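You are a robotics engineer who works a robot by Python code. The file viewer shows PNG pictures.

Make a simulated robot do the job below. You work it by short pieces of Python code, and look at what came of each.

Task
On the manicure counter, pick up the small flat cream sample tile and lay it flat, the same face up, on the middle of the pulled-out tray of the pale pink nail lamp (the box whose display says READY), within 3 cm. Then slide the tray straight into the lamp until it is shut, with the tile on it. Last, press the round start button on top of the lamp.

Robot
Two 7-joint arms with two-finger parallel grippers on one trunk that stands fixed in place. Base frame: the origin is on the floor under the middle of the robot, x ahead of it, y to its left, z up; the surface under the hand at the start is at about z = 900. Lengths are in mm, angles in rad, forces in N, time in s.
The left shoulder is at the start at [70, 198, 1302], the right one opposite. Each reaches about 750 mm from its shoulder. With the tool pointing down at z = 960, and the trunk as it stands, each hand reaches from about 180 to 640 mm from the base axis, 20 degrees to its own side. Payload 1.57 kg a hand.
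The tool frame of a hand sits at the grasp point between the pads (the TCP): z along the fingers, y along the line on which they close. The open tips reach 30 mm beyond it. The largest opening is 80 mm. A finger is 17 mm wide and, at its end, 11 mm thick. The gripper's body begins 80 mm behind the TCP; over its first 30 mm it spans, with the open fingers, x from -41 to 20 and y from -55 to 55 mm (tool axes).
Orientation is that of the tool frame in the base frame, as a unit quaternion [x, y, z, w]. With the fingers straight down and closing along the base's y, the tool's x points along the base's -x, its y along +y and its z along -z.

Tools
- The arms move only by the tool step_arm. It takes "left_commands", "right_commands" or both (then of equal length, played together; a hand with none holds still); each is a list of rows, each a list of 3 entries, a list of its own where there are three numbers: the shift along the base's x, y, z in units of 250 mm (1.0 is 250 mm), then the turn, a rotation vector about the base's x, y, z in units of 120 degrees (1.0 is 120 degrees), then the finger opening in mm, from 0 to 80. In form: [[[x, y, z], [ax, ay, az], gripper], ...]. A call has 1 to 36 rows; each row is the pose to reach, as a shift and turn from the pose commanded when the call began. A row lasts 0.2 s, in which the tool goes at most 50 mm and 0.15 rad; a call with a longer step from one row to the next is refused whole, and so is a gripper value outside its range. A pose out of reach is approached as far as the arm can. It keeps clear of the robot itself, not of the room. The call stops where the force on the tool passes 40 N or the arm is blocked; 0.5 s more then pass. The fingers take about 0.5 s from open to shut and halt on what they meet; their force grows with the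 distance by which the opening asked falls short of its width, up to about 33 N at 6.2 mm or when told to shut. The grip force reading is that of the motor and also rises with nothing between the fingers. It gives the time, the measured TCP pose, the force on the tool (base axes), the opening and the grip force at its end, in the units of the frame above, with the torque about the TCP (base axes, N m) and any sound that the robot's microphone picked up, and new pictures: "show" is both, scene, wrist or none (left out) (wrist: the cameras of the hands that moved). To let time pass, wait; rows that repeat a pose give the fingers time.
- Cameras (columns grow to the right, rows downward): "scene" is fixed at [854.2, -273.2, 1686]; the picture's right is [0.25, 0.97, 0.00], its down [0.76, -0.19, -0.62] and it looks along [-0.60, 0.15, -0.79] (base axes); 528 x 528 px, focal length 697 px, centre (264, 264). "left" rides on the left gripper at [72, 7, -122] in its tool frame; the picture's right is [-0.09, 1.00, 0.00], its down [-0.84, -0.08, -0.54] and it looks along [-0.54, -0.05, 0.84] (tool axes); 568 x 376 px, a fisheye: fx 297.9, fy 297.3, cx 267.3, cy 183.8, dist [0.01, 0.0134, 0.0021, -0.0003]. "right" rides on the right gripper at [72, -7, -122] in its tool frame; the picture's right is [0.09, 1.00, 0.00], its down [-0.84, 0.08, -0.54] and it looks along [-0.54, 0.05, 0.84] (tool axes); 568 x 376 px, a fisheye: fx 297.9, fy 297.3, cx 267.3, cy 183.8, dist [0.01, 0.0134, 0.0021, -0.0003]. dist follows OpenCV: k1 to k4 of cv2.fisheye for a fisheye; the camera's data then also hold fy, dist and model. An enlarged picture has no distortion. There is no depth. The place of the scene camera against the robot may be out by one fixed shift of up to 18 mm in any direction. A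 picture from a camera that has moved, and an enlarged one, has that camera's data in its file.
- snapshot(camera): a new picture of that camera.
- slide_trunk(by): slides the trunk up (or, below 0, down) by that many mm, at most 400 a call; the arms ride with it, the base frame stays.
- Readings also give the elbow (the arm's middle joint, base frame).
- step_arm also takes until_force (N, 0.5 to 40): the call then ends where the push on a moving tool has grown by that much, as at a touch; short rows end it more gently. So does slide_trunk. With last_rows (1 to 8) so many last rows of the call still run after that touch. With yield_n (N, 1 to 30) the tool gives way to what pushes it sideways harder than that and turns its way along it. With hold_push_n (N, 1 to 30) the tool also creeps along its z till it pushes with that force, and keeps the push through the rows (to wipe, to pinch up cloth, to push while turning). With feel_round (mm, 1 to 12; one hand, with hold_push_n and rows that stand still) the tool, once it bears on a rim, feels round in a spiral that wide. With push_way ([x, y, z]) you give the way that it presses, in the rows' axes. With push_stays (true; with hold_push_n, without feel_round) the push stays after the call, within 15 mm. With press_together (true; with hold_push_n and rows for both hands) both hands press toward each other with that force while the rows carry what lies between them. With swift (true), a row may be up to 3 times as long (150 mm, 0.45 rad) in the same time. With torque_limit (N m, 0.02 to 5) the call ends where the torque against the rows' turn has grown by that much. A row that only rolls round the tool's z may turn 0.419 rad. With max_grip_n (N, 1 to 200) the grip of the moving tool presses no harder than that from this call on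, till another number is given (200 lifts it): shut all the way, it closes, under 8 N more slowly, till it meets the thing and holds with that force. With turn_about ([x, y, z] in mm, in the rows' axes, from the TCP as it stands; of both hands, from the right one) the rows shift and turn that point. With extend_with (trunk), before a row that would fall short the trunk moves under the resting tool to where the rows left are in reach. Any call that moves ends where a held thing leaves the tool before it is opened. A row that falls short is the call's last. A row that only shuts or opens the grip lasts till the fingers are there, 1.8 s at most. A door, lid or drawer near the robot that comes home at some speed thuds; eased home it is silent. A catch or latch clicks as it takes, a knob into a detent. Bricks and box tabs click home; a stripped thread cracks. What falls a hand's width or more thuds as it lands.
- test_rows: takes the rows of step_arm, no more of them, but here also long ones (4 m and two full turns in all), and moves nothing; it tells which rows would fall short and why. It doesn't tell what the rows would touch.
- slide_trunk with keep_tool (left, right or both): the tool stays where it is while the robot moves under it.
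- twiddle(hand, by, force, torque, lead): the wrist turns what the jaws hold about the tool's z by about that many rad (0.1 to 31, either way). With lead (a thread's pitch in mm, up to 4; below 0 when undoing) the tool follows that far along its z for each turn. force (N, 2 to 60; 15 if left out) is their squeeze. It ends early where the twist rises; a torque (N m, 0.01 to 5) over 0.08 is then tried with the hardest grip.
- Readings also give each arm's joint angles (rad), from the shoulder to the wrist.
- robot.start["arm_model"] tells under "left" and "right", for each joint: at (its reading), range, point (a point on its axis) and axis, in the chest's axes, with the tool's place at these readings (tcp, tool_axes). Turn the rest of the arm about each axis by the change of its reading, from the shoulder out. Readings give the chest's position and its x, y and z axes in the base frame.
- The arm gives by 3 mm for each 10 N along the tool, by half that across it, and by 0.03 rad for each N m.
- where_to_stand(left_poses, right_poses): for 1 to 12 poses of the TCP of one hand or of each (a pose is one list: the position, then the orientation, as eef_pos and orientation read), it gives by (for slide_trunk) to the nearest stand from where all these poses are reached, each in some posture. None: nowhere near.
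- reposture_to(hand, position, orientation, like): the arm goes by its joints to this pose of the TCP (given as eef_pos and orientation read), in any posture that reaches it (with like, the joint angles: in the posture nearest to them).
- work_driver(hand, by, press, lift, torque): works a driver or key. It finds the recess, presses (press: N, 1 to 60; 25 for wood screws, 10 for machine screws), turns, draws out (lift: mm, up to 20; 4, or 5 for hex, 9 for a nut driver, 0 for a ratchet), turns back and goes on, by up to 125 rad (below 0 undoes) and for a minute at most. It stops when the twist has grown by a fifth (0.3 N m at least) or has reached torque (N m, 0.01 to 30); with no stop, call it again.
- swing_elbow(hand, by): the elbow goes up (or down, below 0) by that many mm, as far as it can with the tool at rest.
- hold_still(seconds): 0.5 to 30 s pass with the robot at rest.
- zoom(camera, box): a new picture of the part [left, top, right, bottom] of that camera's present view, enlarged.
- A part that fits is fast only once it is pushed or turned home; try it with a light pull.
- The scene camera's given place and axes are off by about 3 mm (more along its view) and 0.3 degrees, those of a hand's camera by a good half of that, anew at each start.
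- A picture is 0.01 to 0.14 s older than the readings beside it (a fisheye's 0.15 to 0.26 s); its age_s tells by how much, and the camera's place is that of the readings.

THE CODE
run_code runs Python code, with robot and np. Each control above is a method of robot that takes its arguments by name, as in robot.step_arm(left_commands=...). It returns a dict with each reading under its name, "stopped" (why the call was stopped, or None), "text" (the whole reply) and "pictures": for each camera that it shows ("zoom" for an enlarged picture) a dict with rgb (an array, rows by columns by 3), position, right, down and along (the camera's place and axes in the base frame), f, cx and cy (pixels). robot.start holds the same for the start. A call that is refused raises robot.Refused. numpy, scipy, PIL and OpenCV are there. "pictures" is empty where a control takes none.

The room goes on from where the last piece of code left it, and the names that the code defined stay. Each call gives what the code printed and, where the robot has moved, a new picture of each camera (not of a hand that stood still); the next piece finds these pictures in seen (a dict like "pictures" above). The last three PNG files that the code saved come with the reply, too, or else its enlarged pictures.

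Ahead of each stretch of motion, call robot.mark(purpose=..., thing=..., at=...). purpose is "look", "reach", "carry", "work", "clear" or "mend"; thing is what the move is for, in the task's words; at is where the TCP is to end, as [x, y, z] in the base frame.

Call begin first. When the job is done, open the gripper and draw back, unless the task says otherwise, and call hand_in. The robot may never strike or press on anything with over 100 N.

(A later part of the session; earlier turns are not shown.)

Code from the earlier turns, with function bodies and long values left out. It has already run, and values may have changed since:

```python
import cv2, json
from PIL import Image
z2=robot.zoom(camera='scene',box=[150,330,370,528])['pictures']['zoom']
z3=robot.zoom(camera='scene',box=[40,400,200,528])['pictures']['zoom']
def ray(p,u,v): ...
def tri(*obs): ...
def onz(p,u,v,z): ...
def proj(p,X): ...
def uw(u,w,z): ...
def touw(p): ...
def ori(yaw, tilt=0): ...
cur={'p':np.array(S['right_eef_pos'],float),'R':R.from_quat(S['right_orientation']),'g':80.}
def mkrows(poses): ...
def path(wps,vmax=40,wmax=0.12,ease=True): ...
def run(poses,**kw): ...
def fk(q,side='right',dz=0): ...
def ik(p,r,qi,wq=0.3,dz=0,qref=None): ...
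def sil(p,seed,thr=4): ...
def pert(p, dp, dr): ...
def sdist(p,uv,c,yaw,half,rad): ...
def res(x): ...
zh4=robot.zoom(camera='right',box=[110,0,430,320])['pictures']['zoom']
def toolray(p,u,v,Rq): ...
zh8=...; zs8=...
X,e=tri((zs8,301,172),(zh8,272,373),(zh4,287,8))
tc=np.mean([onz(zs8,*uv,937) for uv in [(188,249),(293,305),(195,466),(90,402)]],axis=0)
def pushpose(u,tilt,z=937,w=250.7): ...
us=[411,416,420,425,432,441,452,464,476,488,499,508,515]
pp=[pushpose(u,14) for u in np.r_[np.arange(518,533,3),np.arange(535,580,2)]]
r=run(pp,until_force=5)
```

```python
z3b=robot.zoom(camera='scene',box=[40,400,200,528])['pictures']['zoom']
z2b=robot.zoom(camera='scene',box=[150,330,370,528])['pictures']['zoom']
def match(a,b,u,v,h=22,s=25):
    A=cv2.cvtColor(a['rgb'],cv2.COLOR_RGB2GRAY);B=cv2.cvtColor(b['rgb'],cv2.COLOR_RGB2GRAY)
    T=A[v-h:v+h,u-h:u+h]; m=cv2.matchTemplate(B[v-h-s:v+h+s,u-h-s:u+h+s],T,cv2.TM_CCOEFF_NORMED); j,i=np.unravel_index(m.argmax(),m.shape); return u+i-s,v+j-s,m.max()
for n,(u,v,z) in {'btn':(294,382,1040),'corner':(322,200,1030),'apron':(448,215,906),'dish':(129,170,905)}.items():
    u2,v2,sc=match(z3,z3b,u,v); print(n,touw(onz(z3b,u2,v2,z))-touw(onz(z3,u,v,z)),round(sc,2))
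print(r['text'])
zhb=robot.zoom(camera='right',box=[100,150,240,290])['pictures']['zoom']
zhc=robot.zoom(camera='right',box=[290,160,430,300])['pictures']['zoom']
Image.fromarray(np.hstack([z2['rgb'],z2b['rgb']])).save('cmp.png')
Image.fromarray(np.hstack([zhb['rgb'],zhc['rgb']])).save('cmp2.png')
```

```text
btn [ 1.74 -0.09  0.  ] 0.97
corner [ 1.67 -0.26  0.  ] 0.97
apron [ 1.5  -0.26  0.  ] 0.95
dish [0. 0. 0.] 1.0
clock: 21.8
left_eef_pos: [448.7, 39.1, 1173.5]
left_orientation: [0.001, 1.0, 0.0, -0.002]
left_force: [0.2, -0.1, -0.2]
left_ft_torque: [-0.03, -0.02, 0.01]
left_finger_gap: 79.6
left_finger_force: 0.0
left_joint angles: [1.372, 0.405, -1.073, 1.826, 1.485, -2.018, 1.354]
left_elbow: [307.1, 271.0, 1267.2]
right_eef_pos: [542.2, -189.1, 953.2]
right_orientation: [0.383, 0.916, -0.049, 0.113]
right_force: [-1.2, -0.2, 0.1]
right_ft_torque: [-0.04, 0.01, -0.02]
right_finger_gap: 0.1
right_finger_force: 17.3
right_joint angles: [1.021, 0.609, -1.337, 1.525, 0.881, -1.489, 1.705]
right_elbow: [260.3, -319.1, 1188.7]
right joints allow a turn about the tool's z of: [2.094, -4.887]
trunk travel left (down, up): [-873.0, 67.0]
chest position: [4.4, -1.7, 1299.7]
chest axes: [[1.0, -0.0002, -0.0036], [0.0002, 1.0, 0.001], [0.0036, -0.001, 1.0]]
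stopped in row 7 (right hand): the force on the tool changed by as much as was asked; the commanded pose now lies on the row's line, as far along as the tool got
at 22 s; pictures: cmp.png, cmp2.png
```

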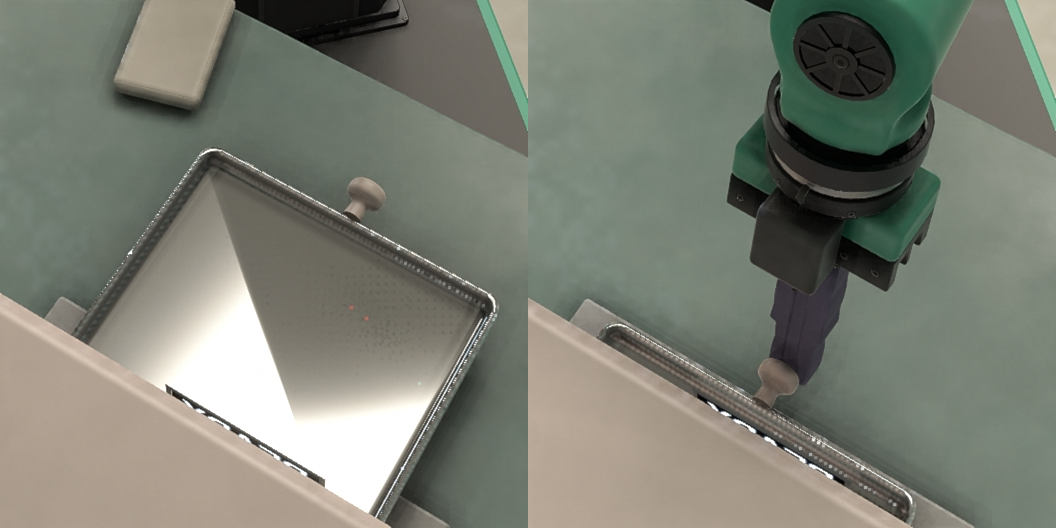

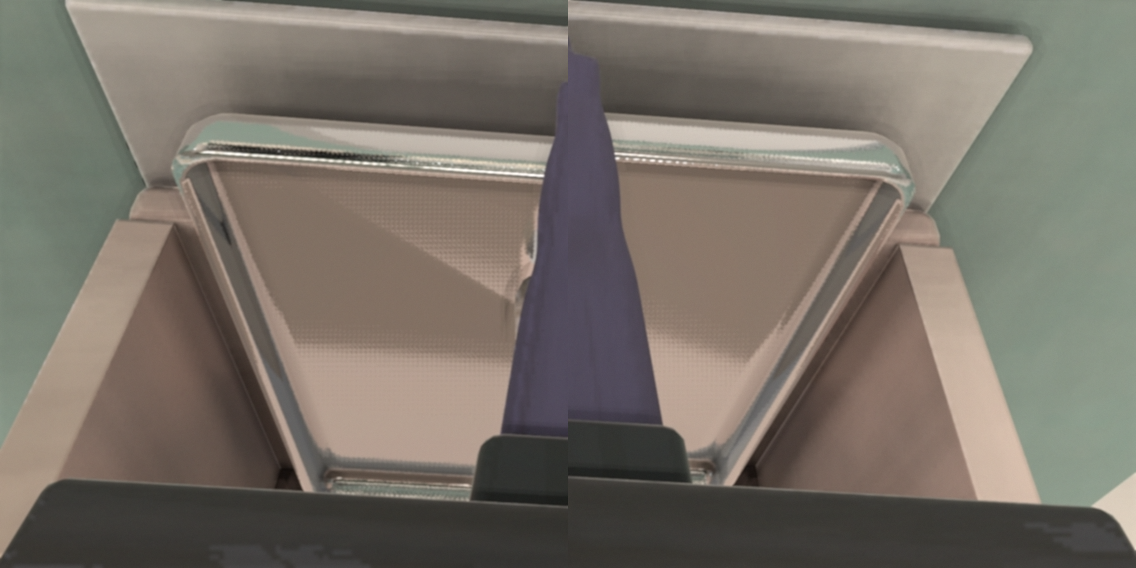

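```python
zhd=robot.zoom(camera='right',box=[140,245,200,305])['pictures']['zoom']
zhe=robot.zoom(camera='right',box=[310,250,370,310])['pictures']['zoom']
for z in (914,917,920): print('inner corner',z,touw(onz(zhb,281,470,z)),touw(onz(zhc,756-568,467,z)),'wall foot',touw(onz(zhb,174,224,z)),touw(onz(zhc,902-568,246,z)))
print('floor back',touw(onz(zhb,335,458,928.3)),touw(onz(zhc,705-568,460,928.3)),'floor front',touw(onz(zhb,217,164,928.3)))
for z in (933,936,939): print('rim',z,touw(onz(zhb,182,165,z)),touw(onz(zhc,910-568,186,z)), touw(onz(zhb,330,487,z)))
print('travel',touw(onz(z2b,779-528,374,936))-touw(onz(z2,367,191,936)))
def br(im): 
    return (255*(im/255.)**0.7).astype(np.uint8)
Image.fromarray(np.hstack([br(zhd['rgb']),br(zhe['rgb'])])).save('cmp3.png')
```

```text
inner corner 914 [734.06 146.33 914.  ] [732.79 355.27 914.  ] wall foot [606.82 146.46 914.  ] [606.53 355.2  914.  ]
inner corner 917 [727.26 148.46 917.  ] [726.02 352.92 917.  ] wall foot [602.75 148.59 917.  ] [602.46 352.85 917.  ]
inner corner 920 [720.46 150.59 920.  ] [719.24 350.56 920.  ] wall foot [598.68 150.72 920.  ] [598.4 350.5 920. ]
floor back [691.69 173.34 928.3 ] [697.83 328.23 928.3 ] floor front [567.39 169.97 928.3 ]
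rim 933 [562.78 166.23 933.  ] [561.6  334.43 933.  ] [700.3  171.78 933.  ]
rim 936 [559.16 168.2  936.  ] [558.02 332.22 936.  ] [693.27 173.61 936.  ]
rim 939 [555.55 170.18 939.  ] [554.43 330.02 939.  ] [686.23 175.44 939.  ]
travel [110.7   -0.74   0.  ]
at 22 s; pictures: cmp3.png
```

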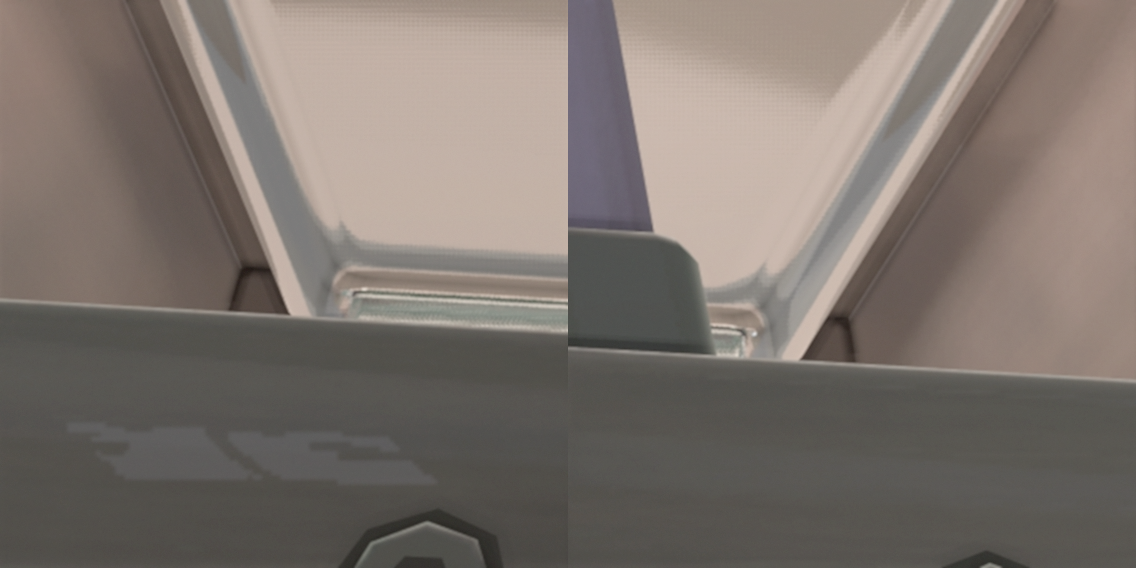

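```python
cur['R']=ori(-45,14)
robot.mark(purpose='clear',thing='tray of the nail lamp',at=uw(500,212,990).round(1).tolist())
ps=path([(uw(506,248,958),ori(-45,14),0),(uw(500,212,990),ori(-45,14),0)],vmax=22)
r=run(ps)
zh11=robot.zoom(camera='right',box=[180,130,440,330])['pictures']['zoom']
zs11=robot.zoom(camera='scene',box=[150,330,370,528])['pictures']['zoom']
```

```text
stopped: None
{'clock': 22.9, 'right_eef_pos': [501.8, -203.8, 989.8], 'right_orientation': [0.381, 0.916, -0.046, 0.115], 'right_force': [0.3, -0.9, -0.5], 'right_ft_torque': [0.0, -0.04, 0.04], 'right_finger_gap': 0.1, 'right_finger_force': 17.7, 'right_joint angles': [0.99, 0.796, -1.272, 1.836, 0.906, -1.593, 1.775], 'right_elbow': [237.5, -357.9, 1200.3], "right joints allow a turn about the tool's z of": [2.094, -4.887]}
at 23 s; pictures: scene, right, 066_zoom.png, 067_zoom.png
```

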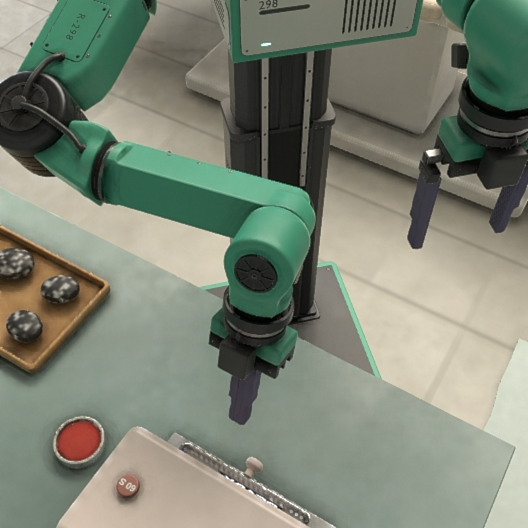

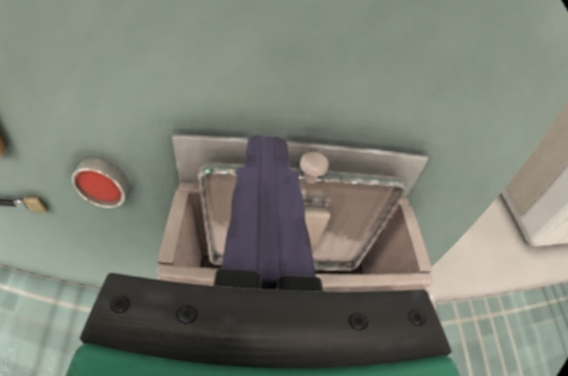

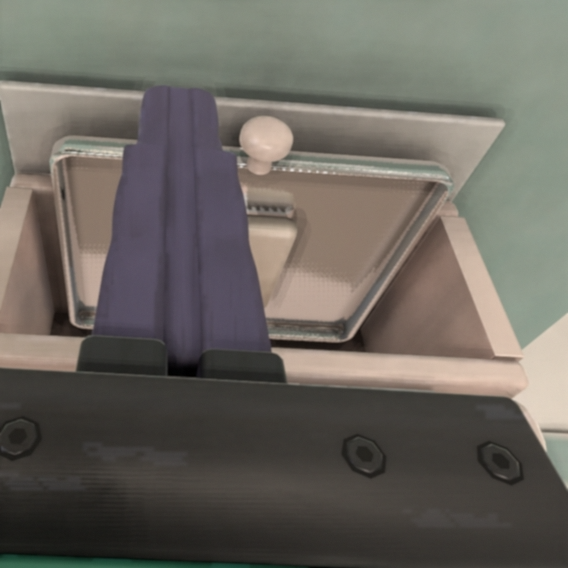

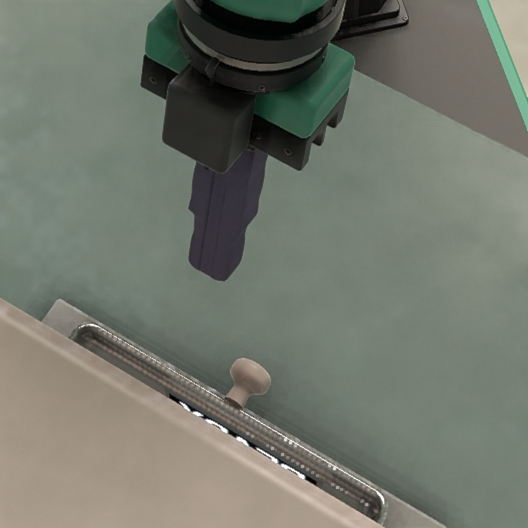

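```python
zA=robot.zoom(camera='right',box=[190,235,240,285])['pictures']['zoom']
zB=robot.zoom(camera='right',box=[330,235,380,285])['pictures']['zoom']
Image.fromarray(np.hstack([br(zA['rgb']),br(zB['rgb'])])).save('cmp4.png')
print('knob now vs pushed',touw(onz(zs11,251,374,936))-touw(onz(z2b,251,374,936)), match(z2b,zs11,250,390,h=12))
print('tile near right corner',touw(onz(zh11,297,222,936)))
print('rim back',touw(onz(zh11,310,342,936)),'rim front',touw(onz(zh11,350,166,936)))
X,e=tri((zh11,443,216),(zhc,902-568,246)); print('wall foot R',touw(X),e)
X,e=tri((zh11,358,326),(zhc,756-568,467)); print('inner corner R',touw(X),e)
X,e=tri((zh11,53,313),(zhb,281,470)); print('inner corner L',touw(X),e)
zl12=robot.zoom(camera='left',box=[0,120,130,250])['pictures']['zoom']
Image.fromarray(zl12['rgb']).save('l12.png')
```

```text
knob now vs pushed [0. 0. 0.] (np.int64(251), np.int64(390), np.float32(0.69368887))
tile near right corner [592.21 273.87 936.  ]
rim back [709.41 311.08 936.  ] rim front [553.44 286.26 936.  ]
wall foot R [599.92 351.52 919.14] [0.3, 0.3]
inner corner R [718.48 349.23 919.23] [1.5, 1.5]
inner corner L [731.44 147.2  915.23] [0.1, 0.1]
at 23 s; pictures: cmp4.png, l12.png
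```

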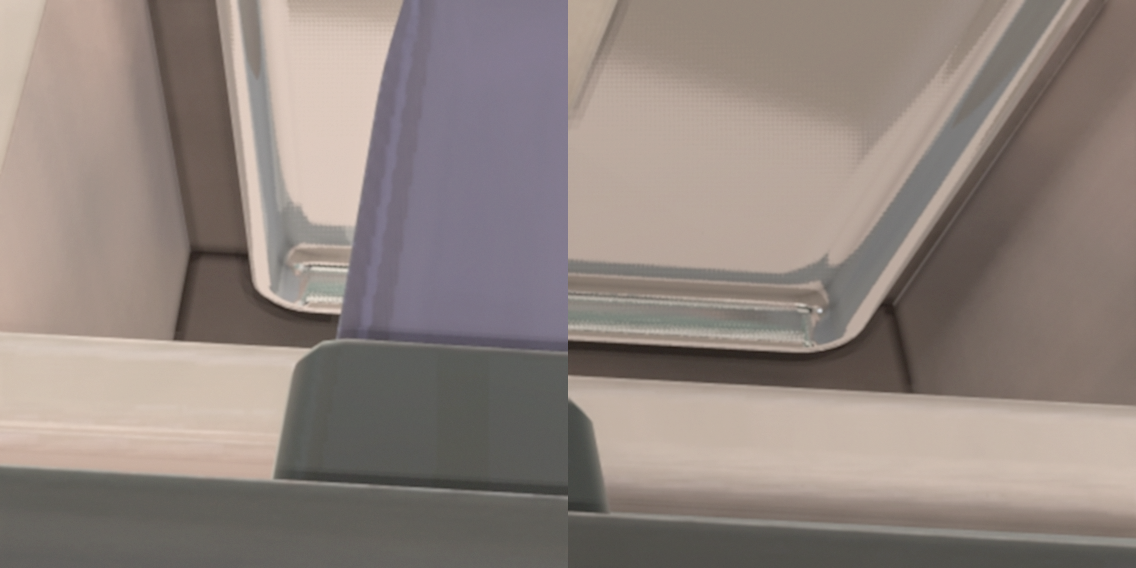

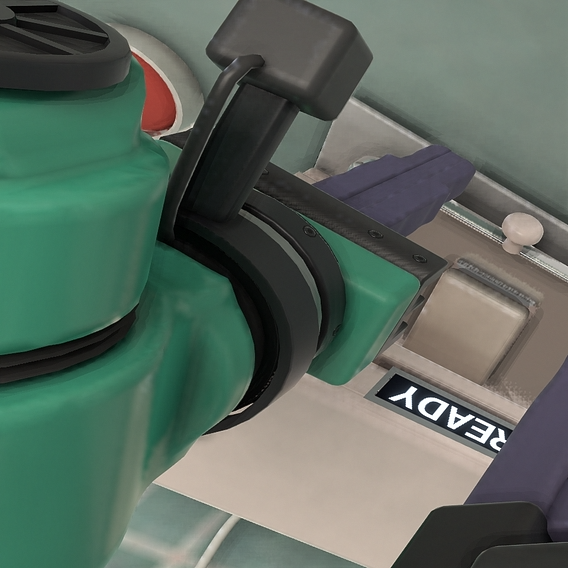

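```python
robot.mark(purpose='reach',thing='round start button',at=uw(653,181,1090).round(1).tolist())
ps=path([(uw(520,198,1055),ori(-45,12),0),(uw(580,186,1098),ori(-45,7),0),(uw(635,182,1100),ori(-45,1),0),(uw(653,181,1090),ori(-45,0),0)],vmax=30)
t=robot.test_rows(right_commands=mkrows(ps))['text']; print(len(ps),t)
print([touw(p[0]).round() for p in ps])
if 'every row' in t:
    r=run(ps)
    print(touw(r['right_eef_pos']))
    zh12=robot.zoom(camera='right',box=[207,60,327,180])['pictures']['zoom']
    zs12=robot.zoom(camera='scene',box=[70,408,190,528])['pictures']['zoom']
    zl13=robot.zoom(camera='left',box=[0,170,90,260])['pictures']['zoom']
```

```text
10 every row is in reach
[array([ 502.,  210., 1002.]), array([ 506.,  207., 1021.]), array([ 514.,  202., 1042.]), array([ 526.,  195., 1063.]), array([ 548.,  190., 1085.]), array([ 576.,  187., 1097.]), array([ 602.,  184., 1099.]), array([ 627.,  182., 1100.]), array([ 644.,  181., 1097.]), array([ 653.,  181., 1090.])]
stopped: None
{'clock': 26.2, 'right_eef_pos': [588.0, -333.7, 1090.5], 'right_orientation': [0.383, 0.924, -0.001, 0.001], 'right_force': [-0.3, 0.2, 0.1], 'right_ft_torque': [-0.07, -0.01, 0.01], 'right_finger_gap': 0.1, 'right_finger_force': 17.6, 'right_joint angles': [1.375, 0.592, -1.122, 0.892, 1.225, -1.723, 1.025], 'right_elbow': [289.1, -317.5, 1268.5], "right joints allow a turn about the tool's z of": [2.094, -4.014]}
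[ 651.74  179.82 1090.5 ]
at 26 s; pictures: scene, right, 074_zoom.png, 075_zoom.png, 076_zoom.png
```

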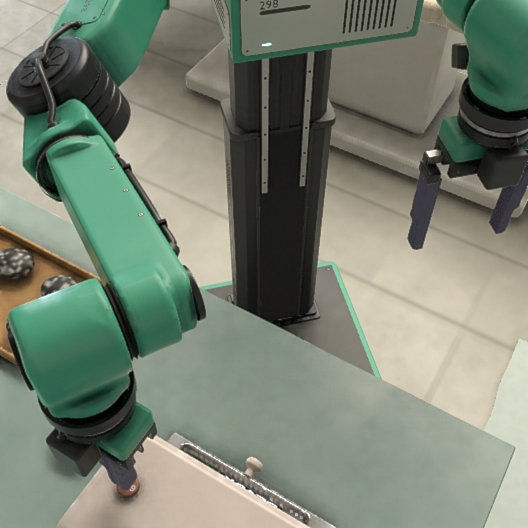

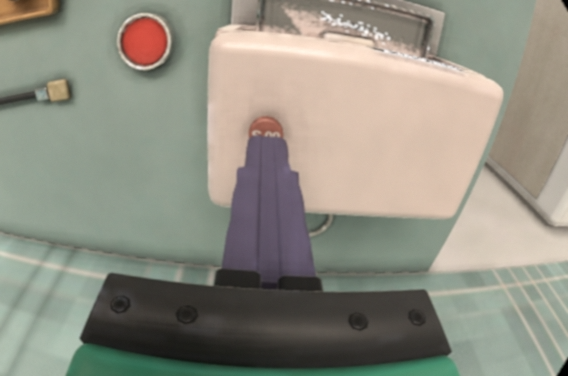

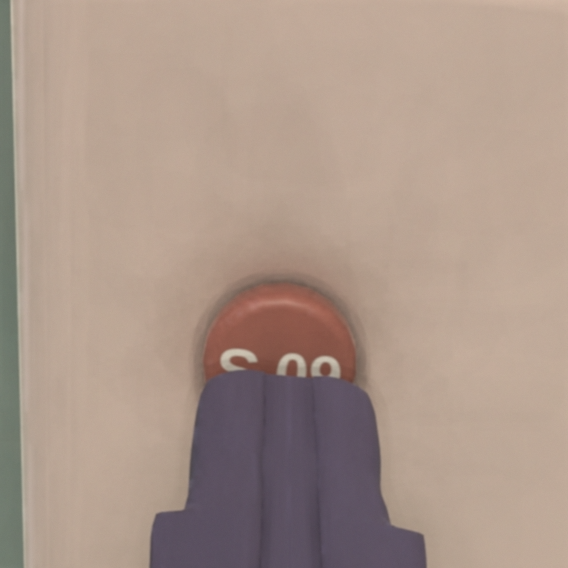

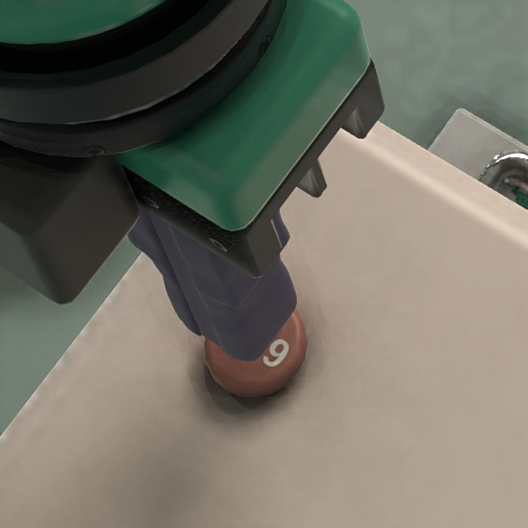

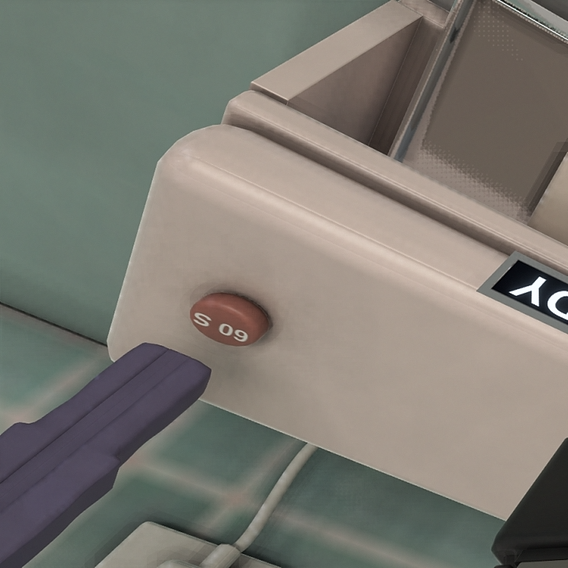

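```python
X,e=tri((zh12,280,365),(zl13,222,326)); print(touw(X),e)
X,e=tri((zh12,280,365),(zl13,222,326),(zs12,256,345)); print(touw(X),e)
print('left cam: tip vs button',touw(onz(zl13,178,358,1060.5)),touw(onz(zl13,222,326,1040)))
print('hand cam',[touw(onz(zh12,280,365,z)) for z in (1038,1041,1044)], 'tip edge',touw(onz(zh12,288,376,1059.5)))
```

```text
[ 656.23  178.48 1034.9 ] [1.6, 1.6]
[ 656.14  178.11 1035.22] [1.9, 1.4, 0.8]
left cam: tip vs button [ 639.35  180.81 1060.5 ] [ 646.89  179.51 1040.  ]
hand cam [array([ 655.64,  179.87, 1038.  ]), array([ 654.35,  179.78, 1041.  ]), array([ 653.05,  179.68, 1044.  ])] tip edge [ 647.77  180.35 1059.5 ]
at 26 s; pictures: none, as the robot has not moved
```

```python
Rb=ori(-45,0)
robot.mark(purpose='work',thing='round start button',at=uw(655,180.5,1066).round(1).tolist())
r=run(path([(uw(655,180.7,1077),Rb,0)],vmax=8))
pp=[(uw(655,180.7,z),Rb,0) for z in np.arange(1075,1058,-1.5)]+[(uw(655,180.7,1078),Rb,0),(uw(655,180.7,1092),Rb,0)]
r=run(pp,until_force=10,last_rows=2)
print(r['text'])
cur['p']=np.array(r['right_eef_pos'],float)
zl14=robot.zoom(camera='left',box=[0,130,140,270])['pictures']['zoom']
zs14=robot.zoom(camera='scene',box=[100,368,320,528])['pictures']['zoom']
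```

```text
stopped: None
{'clock': 27.0, 'right_eef_pos': [590.7, -336.0, 1078.2], 'right_orientation': [0.383, 0.924, -0.001, 0.0], 'right_force': [0.3, 0.6, 0.2], 'right_ft_torque': [-0.03, 0.0, 0.0], 'right_finger_gap': 0.1, 'right_finger_force': 17.6, 'right_joint angles': [1.36, 0.574, -1.127, 0.852, 1.218, -1.693, 1.004], 'right_elbow': [290.3, -314.0, 1261.2], "right joints allow a turn about the tool's z of": [2.094, -4.014]}
stopped: None
{'clock': 30.5, 'right_eef_pos': [589.7, -335.4, 1102.5], 'right_orientation': [0.384, 0.923, -0.001, 0.0], 'right_force': [-0.8, 0.1, 0.4], 'right_ft_torque': [0.03, -0.01, 0.04], 'right_finger_gap': 0.1, 'right_finger_force': 17.4, 'right_joint angles': [1.398, 0.576, -1.103, 0.862, 1.21, -1.749, 1.007], 'right_elbow': [293.7, -316.1, 1275.2], "right joints allow a turn about the tool's z of": [2.094, -4.014]}
clock: 30.5
left_eef_pos: [450.1, 40.2, 1173.8]
left_orientation: [0.0, 1.0, 0.0, -0.001]
left_force: [0.5, 0.6, -0.3]
left_ft_torque: [-0.06, 0.03, 0.02]
left_finger_gap: 79.6
left_finger_force: 0.0
left_joint angles: [1.37, 0.407, -1.073, 1.829, 1.485, -2.018, 1.356]
left_elbow: [307.3, 276.4, 1266.9]
right_eef_pos: [589.7, -335.4, 1102.5]
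right_orientation: [0.384, 0.923, -0.001, 0.0]
right_force: [-0.8, 0.1, 0.4]
right_ft_torque: [0.03, -0.01, 0.04]
right_finger_gap: 0.1
right_finger_force: 17.4
right_joint angles: [1.398, 0.576, -1.103, 0.862, 1.21, -1.749, 1.007]
right_elbow: [293.7, -316.1, 1275.2]
right joints allow a turn about the tool's z of: [2.094, -4.014]
a touch in row 10; it went on from row 13
trunk travel left (down, up): [-873.0, 67.0]
chest position: [3.8, -0.5, 1298.8]
chest axes: [[1.0, 0.0, -0.0034], [0.0, 1.0, 0.0006], [0.0034, -0.0006, 1.0]]
heard: click
at 30 s; pictures: scene, right, 080_zoom.png, 081_zoom.png
```

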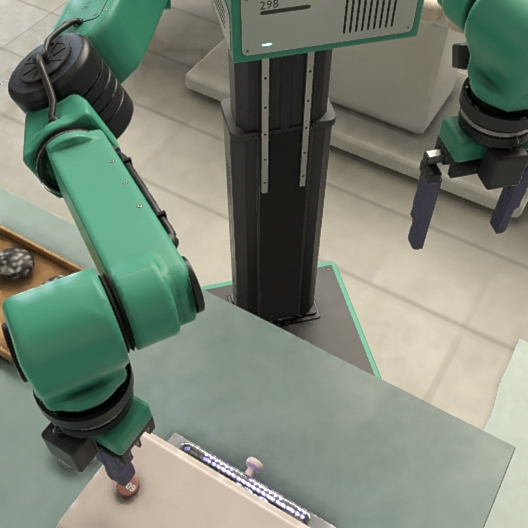

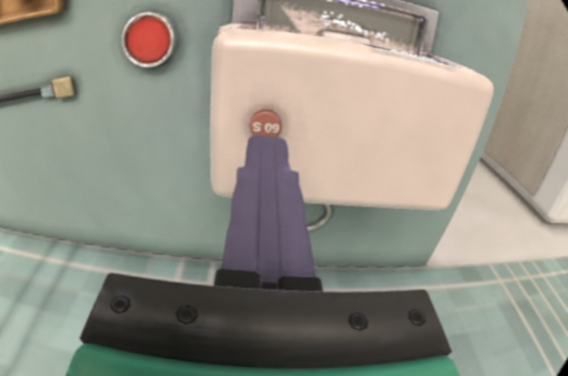

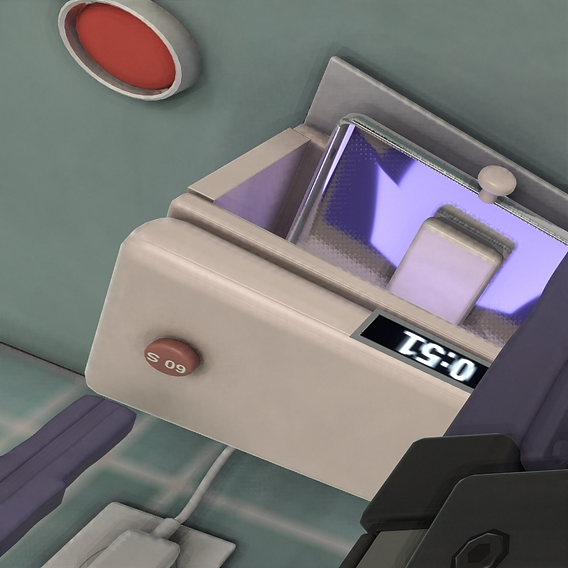

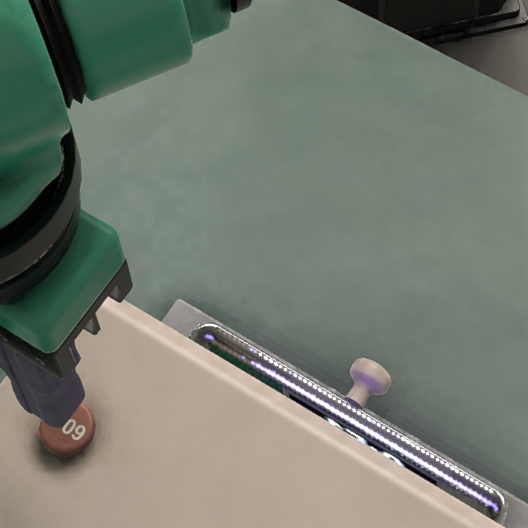

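```python
end=np.array([480,-300,1170.])
robot.mark(purpose='clear',thing='round start button',at=end.tolist())
ps=path([(np.array([565,-328,1135.]),ori(-42),25),(end,ori(-30),80)],vmax=32)
t=robot.test_rows(right_commands=mkrows(ps))['text']; print(len(ps),t)
if 'every row' in t:
    r=run(ps)
    zl15=robot.zoom(camera='left',box=[0,100,190,290])['pictures']['zoom']
    z3c=robot.zoom(camera='scene',box=[40,400,200,528])['pictures']['zoom']
    z2c=robot.zoom(camera='scene',box=[150,330,370,528])['pictures']['zoom']
    for n,(u,v,z) in {'btn':(294,382,1040),'apron':(448,215,906),'dish':(129,170,905)}.items():
        u2,v2,sc=match(z3,z3c,u,v); print(n,touw(onz(z3c,u2,v2,z))-touw(onz(z3,u,v,z)),round(sc,2))
    print('knob',match(zs11,z2c,250,380))
```

```text
5 every row is in reach
stopped: None
{'clock': 32.6, 'right_eef_pos': [479.6, -300.4, 1170.8], 'right_orientation': [0.262, 0.965, 0.0, 0.0], 'right_force': [-0.1, -0.4, 0.2], 'right_ft_torque': [0.01, -0.02, -0.03], 'right_finger_gap': 79.5, 'right_finger_force': 0.2, 'right_joint angles': [1.382, 1.052, -1.061, 1.772, 1.543, -1.923, 1.22], 'right_elbow': [218.3, -404.0, 1283.3], "right joints allow a turn about the tool's z of": [1.745, -4.189]}
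btn [ 1.51 -0.27  0.  ] 0.97
apron [ 1.5  -0.26  0.  ] 0.94
dish [0. 0. 0.] 1.0
knob (np.int64(250), np.int64(380), np.float32(0.90599024))
at 33 s; pictures: scene, right, 085_zoom.png, 086_zoom.png, 087_zoom.png
```

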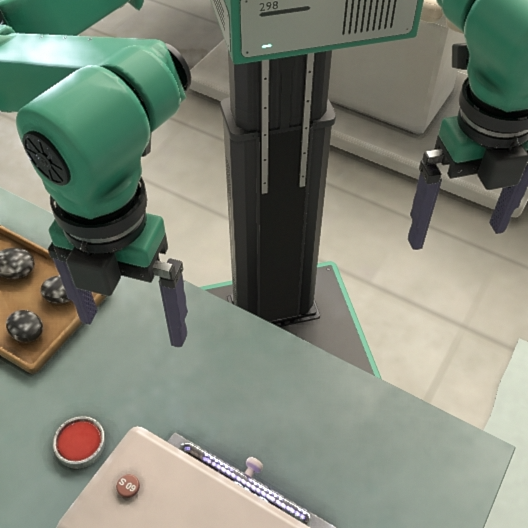

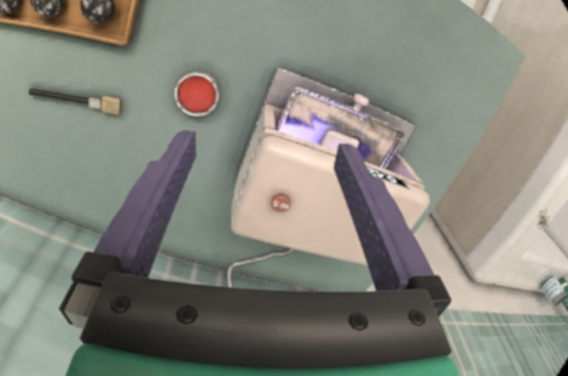

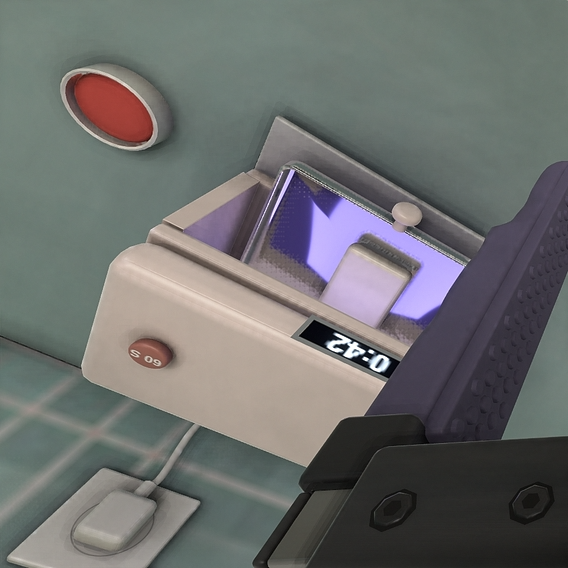

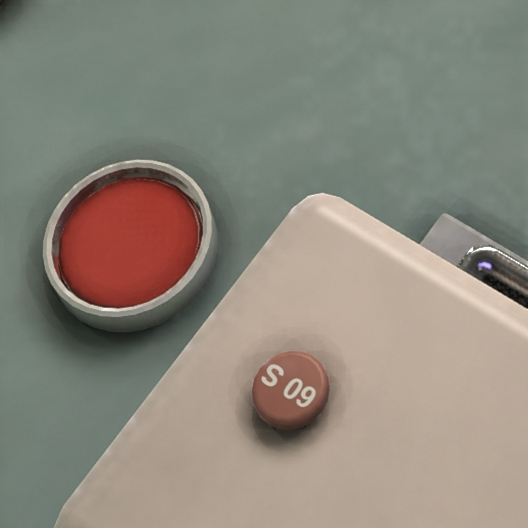

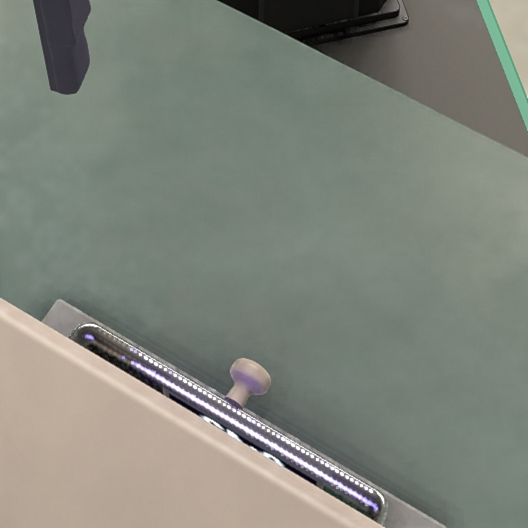

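Request:
hand_in()

```text
Handed in.
```

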